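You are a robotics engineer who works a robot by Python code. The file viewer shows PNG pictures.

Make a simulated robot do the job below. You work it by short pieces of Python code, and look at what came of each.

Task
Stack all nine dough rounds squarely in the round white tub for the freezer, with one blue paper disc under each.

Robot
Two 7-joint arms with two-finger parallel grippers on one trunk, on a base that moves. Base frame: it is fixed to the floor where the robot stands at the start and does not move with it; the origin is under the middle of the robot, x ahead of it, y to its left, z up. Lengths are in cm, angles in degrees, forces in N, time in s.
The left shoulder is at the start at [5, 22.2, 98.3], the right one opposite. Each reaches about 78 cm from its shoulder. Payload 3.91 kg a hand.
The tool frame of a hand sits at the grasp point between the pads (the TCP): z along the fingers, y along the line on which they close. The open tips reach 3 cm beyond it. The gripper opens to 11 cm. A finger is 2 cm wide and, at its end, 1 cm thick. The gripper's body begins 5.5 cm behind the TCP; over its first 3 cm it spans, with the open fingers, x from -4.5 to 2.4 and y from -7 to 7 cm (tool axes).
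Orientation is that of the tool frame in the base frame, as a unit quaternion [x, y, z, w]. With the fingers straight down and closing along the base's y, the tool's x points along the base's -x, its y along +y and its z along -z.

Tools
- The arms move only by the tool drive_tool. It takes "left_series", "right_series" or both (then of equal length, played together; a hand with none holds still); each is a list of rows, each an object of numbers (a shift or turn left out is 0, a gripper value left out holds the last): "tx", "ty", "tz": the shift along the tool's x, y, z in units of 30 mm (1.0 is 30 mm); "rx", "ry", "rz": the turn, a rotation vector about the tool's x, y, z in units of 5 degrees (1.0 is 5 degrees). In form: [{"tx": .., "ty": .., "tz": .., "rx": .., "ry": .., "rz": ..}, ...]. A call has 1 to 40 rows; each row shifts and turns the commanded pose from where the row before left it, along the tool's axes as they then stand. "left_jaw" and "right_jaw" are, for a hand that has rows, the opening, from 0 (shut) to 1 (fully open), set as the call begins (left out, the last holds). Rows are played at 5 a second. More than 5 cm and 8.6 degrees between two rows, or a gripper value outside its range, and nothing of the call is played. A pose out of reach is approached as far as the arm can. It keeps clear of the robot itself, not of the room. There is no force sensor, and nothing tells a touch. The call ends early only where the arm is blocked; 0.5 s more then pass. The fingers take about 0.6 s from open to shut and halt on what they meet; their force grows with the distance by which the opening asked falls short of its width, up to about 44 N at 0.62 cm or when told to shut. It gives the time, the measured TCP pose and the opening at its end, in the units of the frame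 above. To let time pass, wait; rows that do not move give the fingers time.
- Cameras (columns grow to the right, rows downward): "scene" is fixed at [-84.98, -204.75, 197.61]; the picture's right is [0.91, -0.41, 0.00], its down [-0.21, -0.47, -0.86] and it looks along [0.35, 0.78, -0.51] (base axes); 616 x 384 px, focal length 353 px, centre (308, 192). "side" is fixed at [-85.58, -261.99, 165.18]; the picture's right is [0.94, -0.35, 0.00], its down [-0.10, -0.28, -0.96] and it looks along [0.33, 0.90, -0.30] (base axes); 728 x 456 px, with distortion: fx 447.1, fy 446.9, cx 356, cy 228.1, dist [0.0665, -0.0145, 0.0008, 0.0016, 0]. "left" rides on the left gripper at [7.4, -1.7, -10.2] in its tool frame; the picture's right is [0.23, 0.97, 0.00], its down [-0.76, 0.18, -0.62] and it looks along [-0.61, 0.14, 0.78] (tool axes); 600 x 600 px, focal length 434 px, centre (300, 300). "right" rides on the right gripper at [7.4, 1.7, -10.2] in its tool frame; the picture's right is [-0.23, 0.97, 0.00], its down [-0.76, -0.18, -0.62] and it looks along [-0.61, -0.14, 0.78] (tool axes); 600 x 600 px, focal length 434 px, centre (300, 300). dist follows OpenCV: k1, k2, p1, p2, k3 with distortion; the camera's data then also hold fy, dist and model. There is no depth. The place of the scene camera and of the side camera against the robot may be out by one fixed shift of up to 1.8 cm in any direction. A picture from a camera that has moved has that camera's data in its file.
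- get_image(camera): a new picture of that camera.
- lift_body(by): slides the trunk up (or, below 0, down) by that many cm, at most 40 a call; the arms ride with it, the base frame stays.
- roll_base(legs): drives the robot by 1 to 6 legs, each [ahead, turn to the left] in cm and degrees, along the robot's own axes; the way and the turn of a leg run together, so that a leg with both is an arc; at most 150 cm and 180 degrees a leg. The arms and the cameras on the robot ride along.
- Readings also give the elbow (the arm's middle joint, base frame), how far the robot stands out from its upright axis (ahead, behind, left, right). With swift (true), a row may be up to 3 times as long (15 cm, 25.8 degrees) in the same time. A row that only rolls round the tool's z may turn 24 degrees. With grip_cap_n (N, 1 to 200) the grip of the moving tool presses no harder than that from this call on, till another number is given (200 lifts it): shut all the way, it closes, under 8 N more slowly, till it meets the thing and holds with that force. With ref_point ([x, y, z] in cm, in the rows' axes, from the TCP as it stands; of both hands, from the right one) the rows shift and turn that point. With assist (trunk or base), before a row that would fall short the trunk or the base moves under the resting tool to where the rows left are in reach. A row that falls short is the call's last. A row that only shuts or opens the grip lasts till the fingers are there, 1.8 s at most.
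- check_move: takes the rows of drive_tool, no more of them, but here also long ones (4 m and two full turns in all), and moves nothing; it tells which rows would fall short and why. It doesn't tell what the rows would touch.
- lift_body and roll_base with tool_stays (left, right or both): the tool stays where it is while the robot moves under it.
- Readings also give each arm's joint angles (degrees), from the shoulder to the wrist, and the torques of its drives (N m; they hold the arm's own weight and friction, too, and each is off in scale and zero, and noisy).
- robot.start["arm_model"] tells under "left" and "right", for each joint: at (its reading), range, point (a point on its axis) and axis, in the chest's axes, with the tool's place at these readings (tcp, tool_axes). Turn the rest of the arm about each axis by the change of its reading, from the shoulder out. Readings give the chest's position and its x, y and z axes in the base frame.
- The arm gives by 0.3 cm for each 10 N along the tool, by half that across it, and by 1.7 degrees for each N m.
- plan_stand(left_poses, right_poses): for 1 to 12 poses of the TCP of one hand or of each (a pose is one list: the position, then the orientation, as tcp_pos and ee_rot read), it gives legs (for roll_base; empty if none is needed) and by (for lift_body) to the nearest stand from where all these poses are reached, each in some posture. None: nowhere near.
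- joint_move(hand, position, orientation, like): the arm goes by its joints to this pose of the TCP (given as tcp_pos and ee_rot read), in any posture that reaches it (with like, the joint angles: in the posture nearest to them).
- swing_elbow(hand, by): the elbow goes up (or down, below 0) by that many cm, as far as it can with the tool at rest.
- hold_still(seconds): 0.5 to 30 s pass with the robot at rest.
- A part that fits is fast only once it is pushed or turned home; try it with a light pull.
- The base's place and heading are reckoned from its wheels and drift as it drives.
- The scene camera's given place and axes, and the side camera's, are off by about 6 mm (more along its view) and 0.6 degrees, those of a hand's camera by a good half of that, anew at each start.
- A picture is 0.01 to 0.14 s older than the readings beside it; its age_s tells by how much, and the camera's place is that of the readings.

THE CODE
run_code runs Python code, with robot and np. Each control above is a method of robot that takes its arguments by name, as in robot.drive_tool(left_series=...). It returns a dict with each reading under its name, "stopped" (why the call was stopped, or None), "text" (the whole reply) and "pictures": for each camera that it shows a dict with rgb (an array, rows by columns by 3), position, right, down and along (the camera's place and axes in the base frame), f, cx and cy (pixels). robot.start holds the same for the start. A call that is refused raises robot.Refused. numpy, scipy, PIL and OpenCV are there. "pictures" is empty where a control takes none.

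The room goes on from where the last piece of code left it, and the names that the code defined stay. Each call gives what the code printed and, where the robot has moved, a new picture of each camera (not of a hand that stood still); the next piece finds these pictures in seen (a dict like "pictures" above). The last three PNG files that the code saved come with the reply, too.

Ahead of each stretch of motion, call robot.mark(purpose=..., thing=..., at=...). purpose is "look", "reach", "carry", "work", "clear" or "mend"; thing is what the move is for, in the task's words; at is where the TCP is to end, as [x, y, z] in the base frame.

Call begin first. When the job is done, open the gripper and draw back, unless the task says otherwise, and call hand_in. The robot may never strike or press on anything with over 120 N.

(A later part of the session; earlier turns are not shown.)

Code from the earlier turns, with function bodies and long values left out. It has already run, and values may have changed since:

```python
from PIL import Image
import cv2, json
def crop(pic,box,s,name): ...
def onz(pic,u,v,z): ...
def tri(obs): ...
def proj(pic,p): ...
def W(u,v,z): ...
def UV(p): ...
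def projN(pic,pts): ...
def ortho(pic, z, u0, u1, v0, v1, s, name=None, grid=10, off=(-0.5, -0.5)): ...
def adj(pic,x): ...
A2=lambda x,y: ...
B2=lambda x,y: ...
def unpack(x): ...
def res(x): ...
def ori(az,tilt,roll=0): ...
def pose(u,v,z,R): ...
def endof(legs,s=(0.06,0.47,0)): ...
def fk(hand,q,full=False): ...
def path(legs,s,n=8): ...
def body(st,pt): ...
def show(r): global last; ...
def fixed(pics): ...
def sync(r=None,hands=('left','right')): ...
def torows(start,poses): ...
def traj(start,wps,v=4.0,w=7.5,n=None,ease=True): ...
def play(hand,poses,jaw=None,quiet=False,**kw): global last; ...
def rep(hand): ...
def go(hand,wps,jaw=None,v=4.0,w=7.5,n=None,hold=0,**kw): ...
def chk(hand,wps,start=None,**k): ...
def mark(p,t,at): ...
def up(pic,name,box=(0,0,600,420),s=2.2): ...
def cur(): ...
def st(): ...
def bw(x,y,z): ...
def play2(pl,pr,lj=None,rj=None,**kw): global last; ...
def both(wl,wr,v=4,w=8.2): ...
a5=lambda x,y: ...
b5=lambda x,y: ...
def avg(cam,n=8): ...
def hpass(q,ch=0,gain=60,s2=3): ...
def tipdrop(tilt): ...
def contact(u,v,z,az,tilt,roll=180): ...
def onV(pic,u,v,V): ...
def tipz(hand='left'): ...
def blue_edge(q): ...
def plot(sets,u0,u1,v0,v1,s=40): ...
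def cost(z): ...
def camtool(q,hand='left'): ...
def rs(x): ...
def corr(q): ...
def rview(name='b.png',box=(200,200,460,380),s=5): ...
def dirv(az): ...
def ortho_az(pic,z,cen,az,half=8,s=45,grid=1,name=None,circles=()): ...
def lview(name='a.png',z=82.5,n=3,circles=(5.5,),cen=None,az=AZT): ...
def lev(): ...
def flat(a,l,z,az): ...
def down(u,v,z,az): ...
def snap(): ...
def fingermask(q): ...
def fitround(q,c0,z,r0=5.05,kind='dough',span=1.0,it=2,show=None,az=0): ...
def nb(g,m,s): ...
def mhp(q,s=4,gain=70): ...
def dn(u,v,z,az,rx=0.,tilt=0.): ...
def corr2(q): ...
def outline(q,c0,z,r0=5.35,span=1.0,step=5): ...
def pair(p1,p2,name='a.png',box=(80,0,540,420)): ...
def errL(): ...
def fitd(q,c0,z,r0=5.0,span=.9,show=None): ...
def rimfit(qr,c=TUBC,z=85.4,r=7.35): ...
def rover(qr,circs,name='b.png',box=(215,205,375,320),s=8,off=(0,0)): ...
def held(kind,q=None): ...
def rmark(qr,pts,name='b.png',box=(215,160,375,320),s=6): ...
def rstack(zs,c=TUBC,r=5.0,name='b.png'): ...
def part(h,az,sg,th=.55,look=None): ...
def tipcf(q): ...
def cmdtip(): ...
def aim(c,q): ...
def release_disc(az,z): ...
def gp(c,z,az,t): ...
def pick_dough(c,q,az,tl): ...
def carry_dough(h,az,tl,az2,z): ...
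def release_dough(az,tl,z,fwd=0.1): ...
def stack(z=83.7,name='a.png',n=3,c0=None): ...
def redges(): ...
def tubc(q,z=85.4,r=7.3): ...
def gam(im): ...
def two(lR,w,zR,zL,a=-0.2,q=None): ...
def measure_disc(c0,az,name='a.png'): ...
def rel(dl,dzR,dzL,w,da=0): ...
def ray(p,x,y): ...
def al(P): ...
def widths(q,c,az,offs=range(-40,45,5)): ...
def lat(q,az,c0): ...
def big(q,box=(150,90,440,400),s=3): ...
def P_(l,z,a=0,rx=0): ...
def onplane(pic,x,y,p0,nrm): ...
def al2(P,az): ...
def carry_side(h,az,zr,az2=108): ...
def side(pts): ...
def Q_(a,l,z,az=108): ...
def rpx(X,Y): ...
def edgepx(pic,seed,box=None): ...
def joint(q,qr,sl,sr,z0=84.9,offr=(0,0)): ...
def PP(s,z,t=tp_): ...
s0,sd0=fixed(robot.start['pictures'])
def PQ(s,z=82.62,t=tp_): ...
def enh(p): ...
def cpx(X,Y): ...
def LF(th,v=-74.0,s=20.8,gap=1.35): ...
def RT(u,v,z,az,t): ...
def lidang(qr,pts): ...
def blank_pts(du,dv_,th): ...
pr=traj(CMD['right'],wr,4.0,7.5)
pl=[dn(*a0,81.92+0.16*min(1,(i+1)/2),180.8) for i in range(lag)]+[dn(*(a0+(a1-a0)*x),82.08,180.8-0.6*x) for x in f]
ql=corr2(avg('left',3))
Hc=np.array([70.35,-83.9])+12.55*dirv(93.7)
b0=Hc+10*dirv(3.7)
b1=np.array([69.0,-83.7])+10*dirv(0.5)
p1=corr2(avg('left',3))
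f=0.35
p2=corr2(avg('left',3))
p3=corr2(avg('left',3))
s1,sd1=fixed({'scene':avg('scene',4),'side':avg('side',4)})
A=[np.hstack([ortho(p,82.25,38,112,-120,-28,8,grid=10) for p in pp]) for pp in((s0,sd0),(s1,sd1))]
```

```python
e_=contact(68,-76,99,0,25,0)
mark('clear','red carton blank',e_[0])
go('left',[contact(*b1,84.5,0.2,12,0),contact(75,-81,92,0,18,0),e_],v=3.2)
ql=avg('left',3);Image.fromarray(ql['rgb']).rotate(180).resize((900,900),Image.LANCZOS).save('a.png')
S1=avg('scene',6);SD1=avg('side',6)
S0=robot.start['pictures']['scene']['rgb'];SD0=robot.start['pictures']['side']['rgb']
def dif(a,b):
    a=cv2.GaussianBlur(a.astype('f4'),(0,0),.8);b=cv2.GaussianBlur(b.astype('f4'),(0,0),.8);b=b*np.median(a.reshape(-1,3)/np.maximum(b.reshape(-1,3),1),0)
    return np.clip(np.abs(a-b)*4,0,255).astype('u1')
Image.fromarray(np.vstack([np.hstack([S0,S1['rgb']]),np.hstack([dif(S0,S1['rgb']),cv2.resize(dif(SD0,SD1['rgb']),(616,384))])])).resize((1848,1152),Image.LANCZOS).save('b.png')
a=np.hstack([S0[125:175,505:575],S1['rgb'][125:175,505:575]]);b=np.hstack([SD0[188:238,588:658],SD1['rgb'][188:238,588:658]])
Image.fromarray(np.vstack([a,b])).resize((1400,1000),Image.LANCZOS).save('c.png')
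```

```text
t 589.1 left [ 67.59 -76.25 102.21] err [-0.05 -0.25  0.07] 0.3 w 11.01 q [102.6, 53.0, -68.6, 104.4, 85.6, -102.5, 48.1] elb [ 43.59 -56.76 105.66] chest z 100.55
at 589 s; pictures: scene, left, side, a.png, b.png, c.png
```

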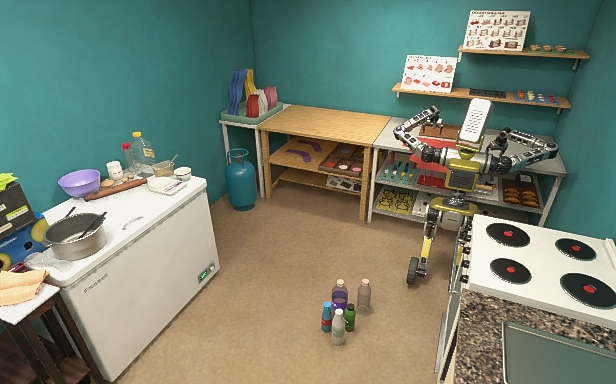

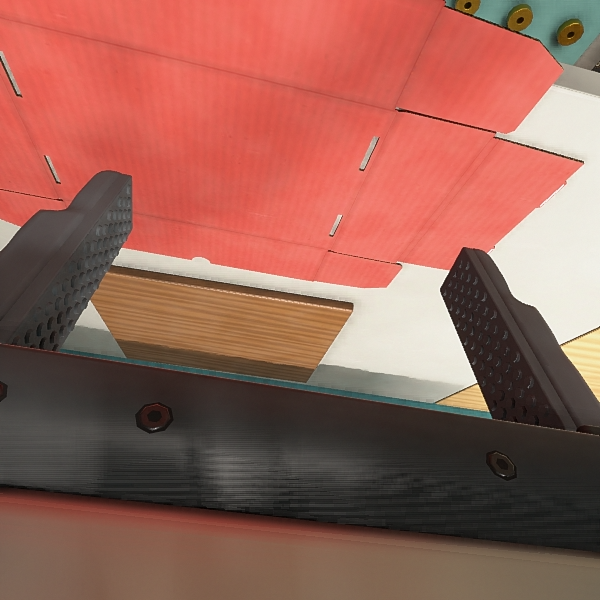

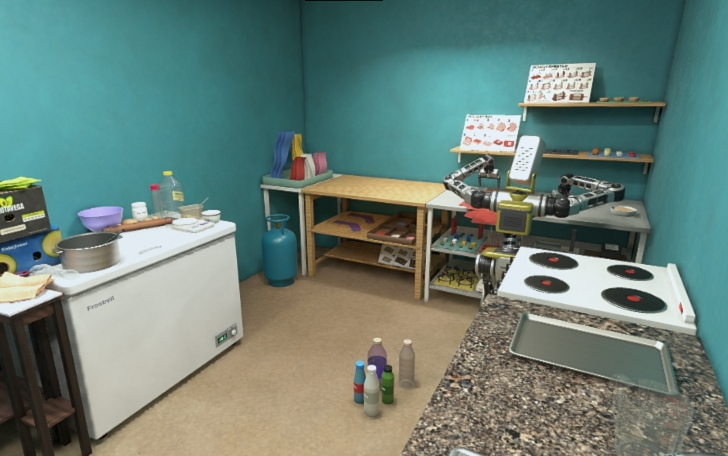

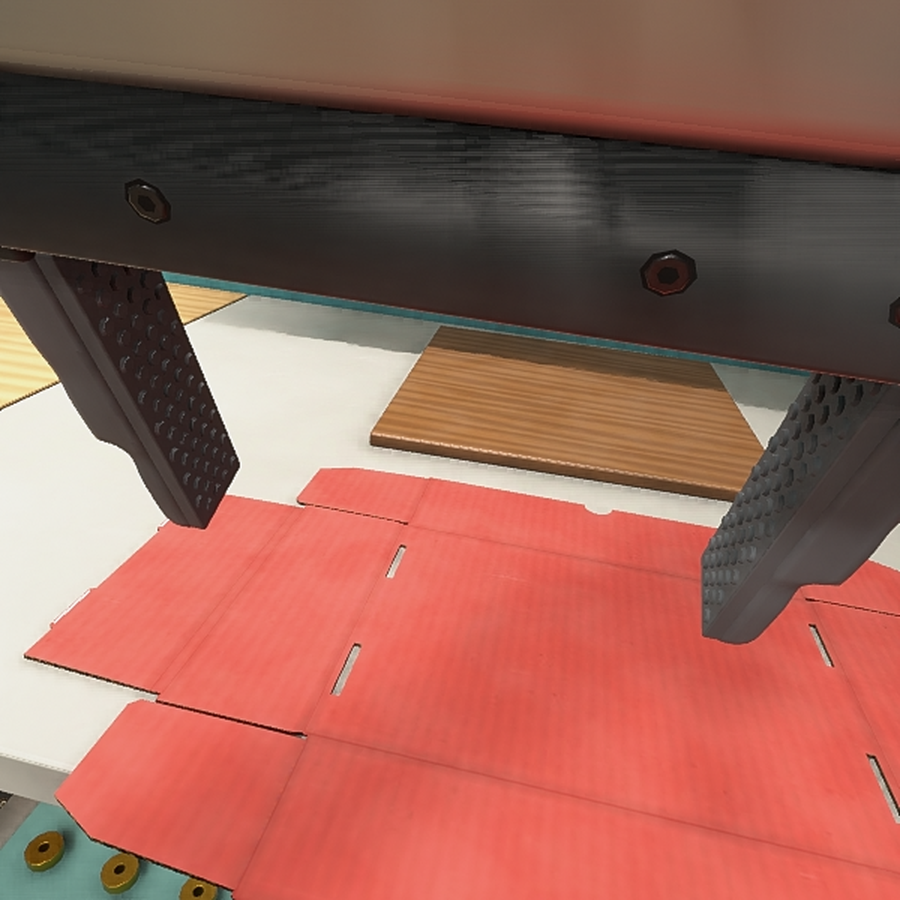

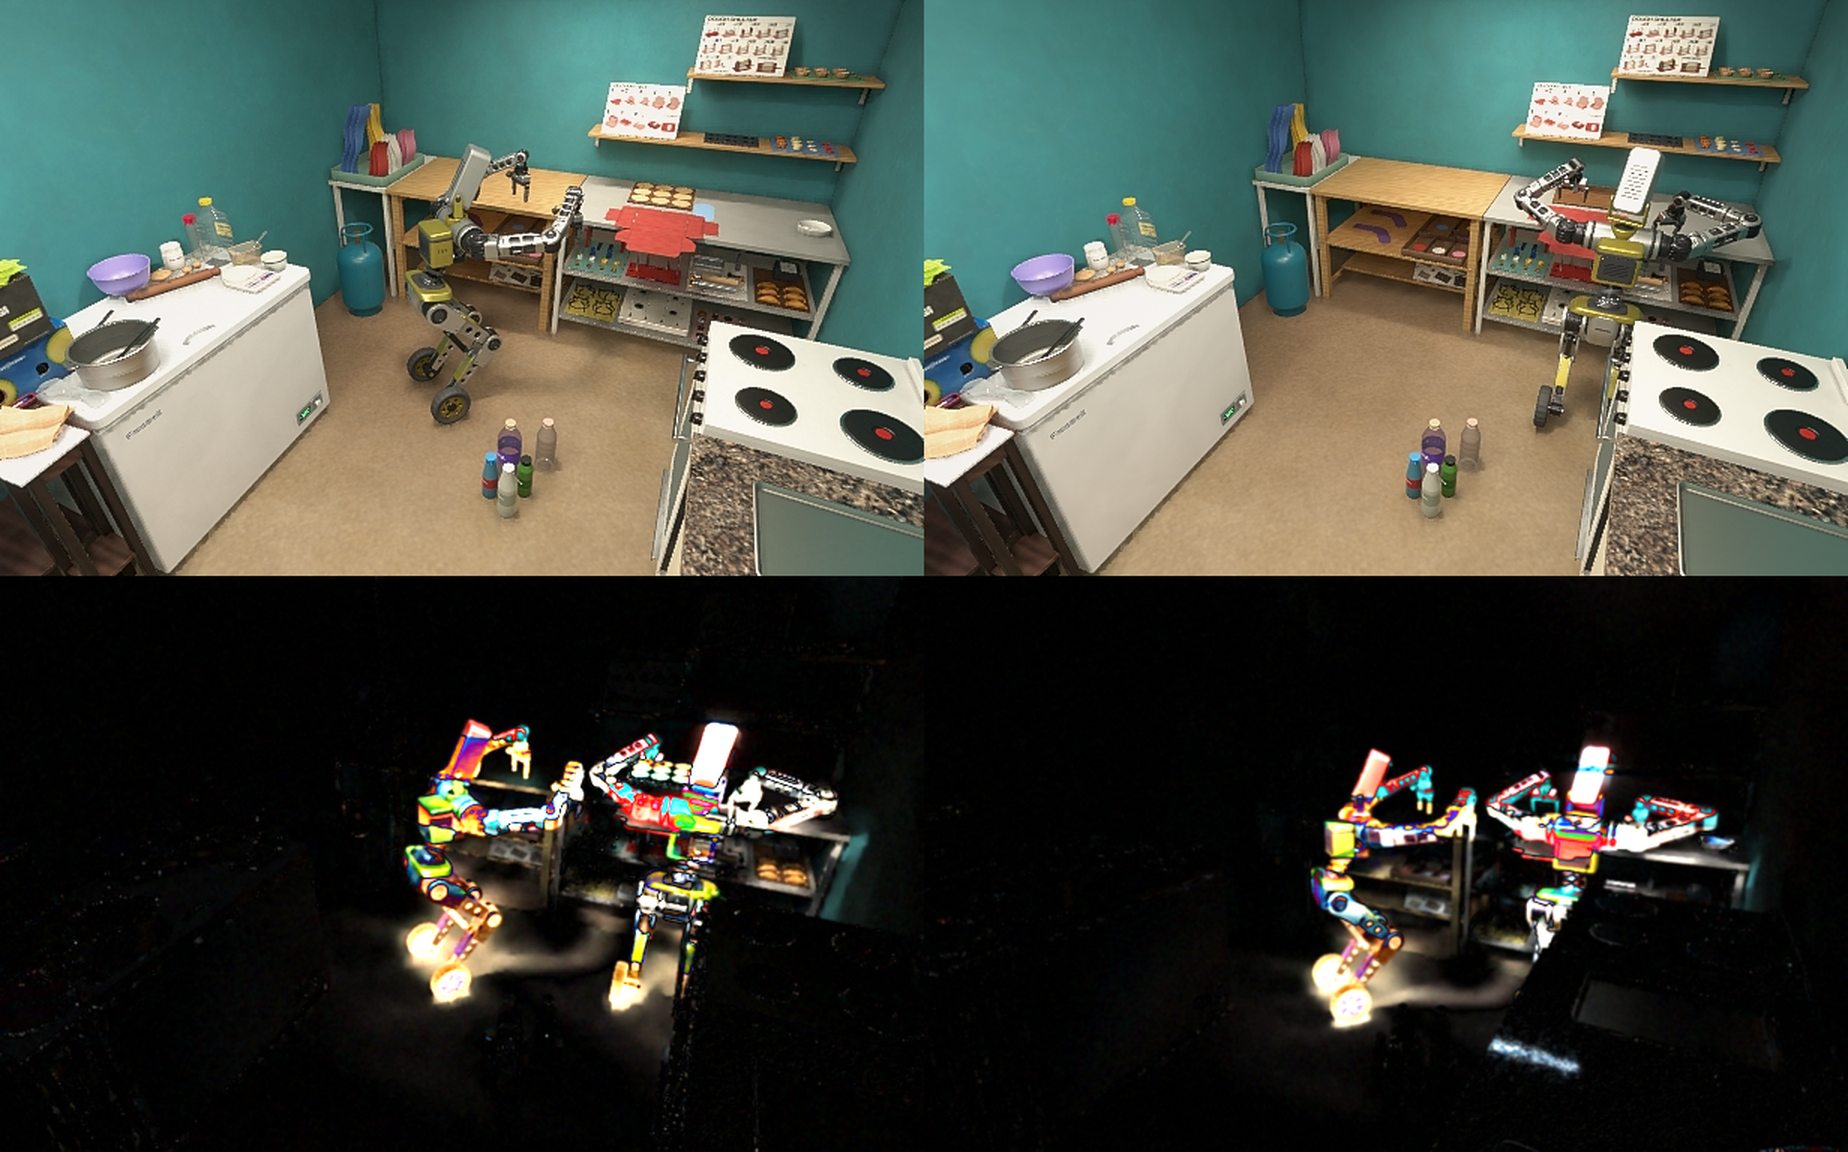

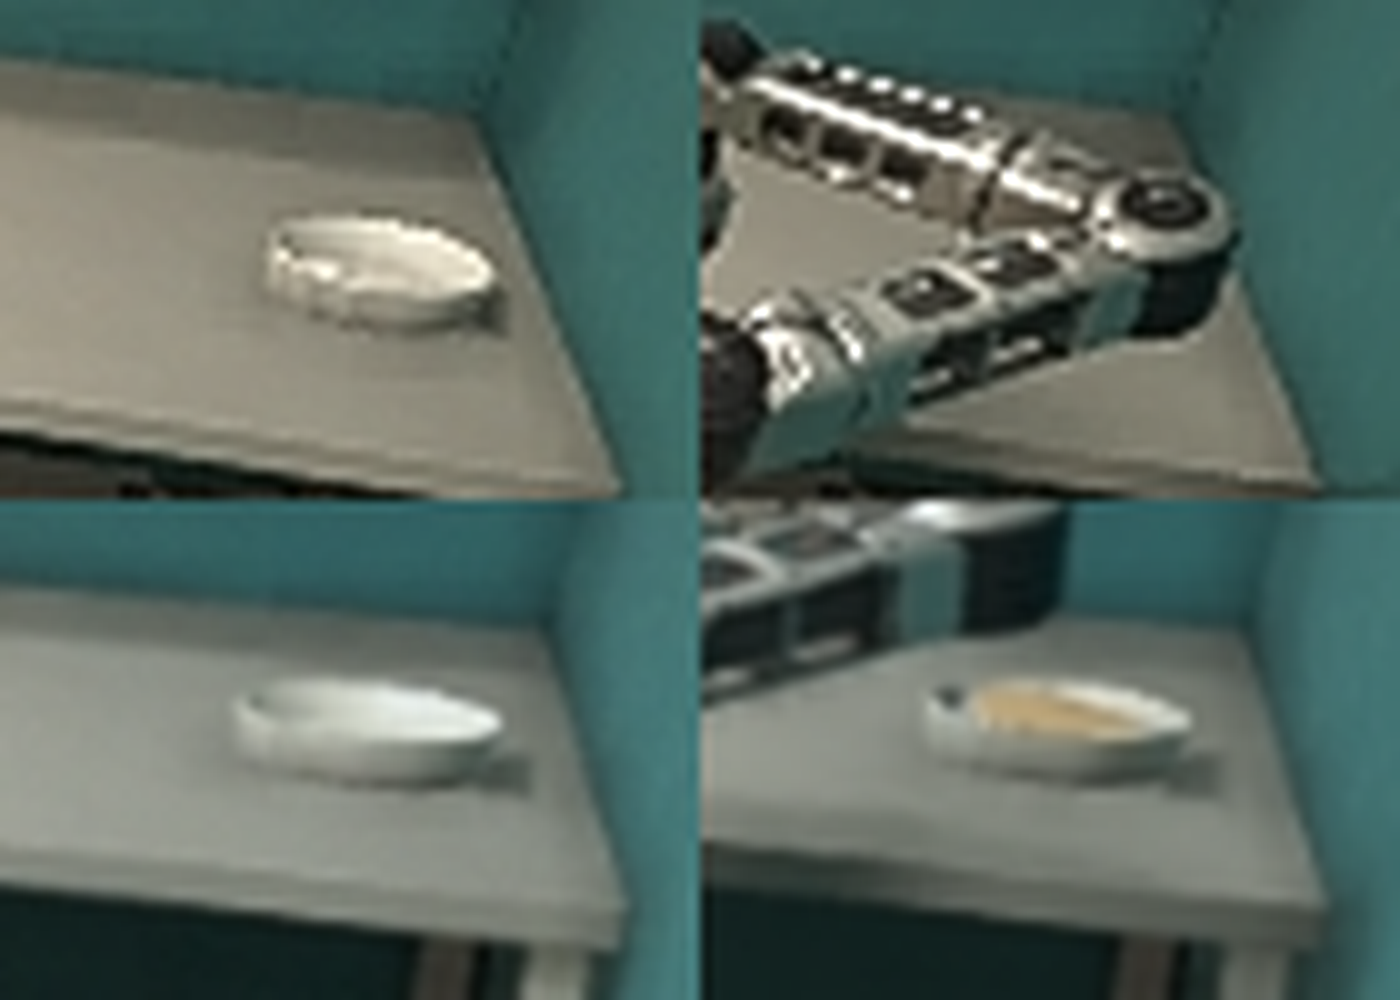

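Request:
hand_in()

```text
Handed in.
```

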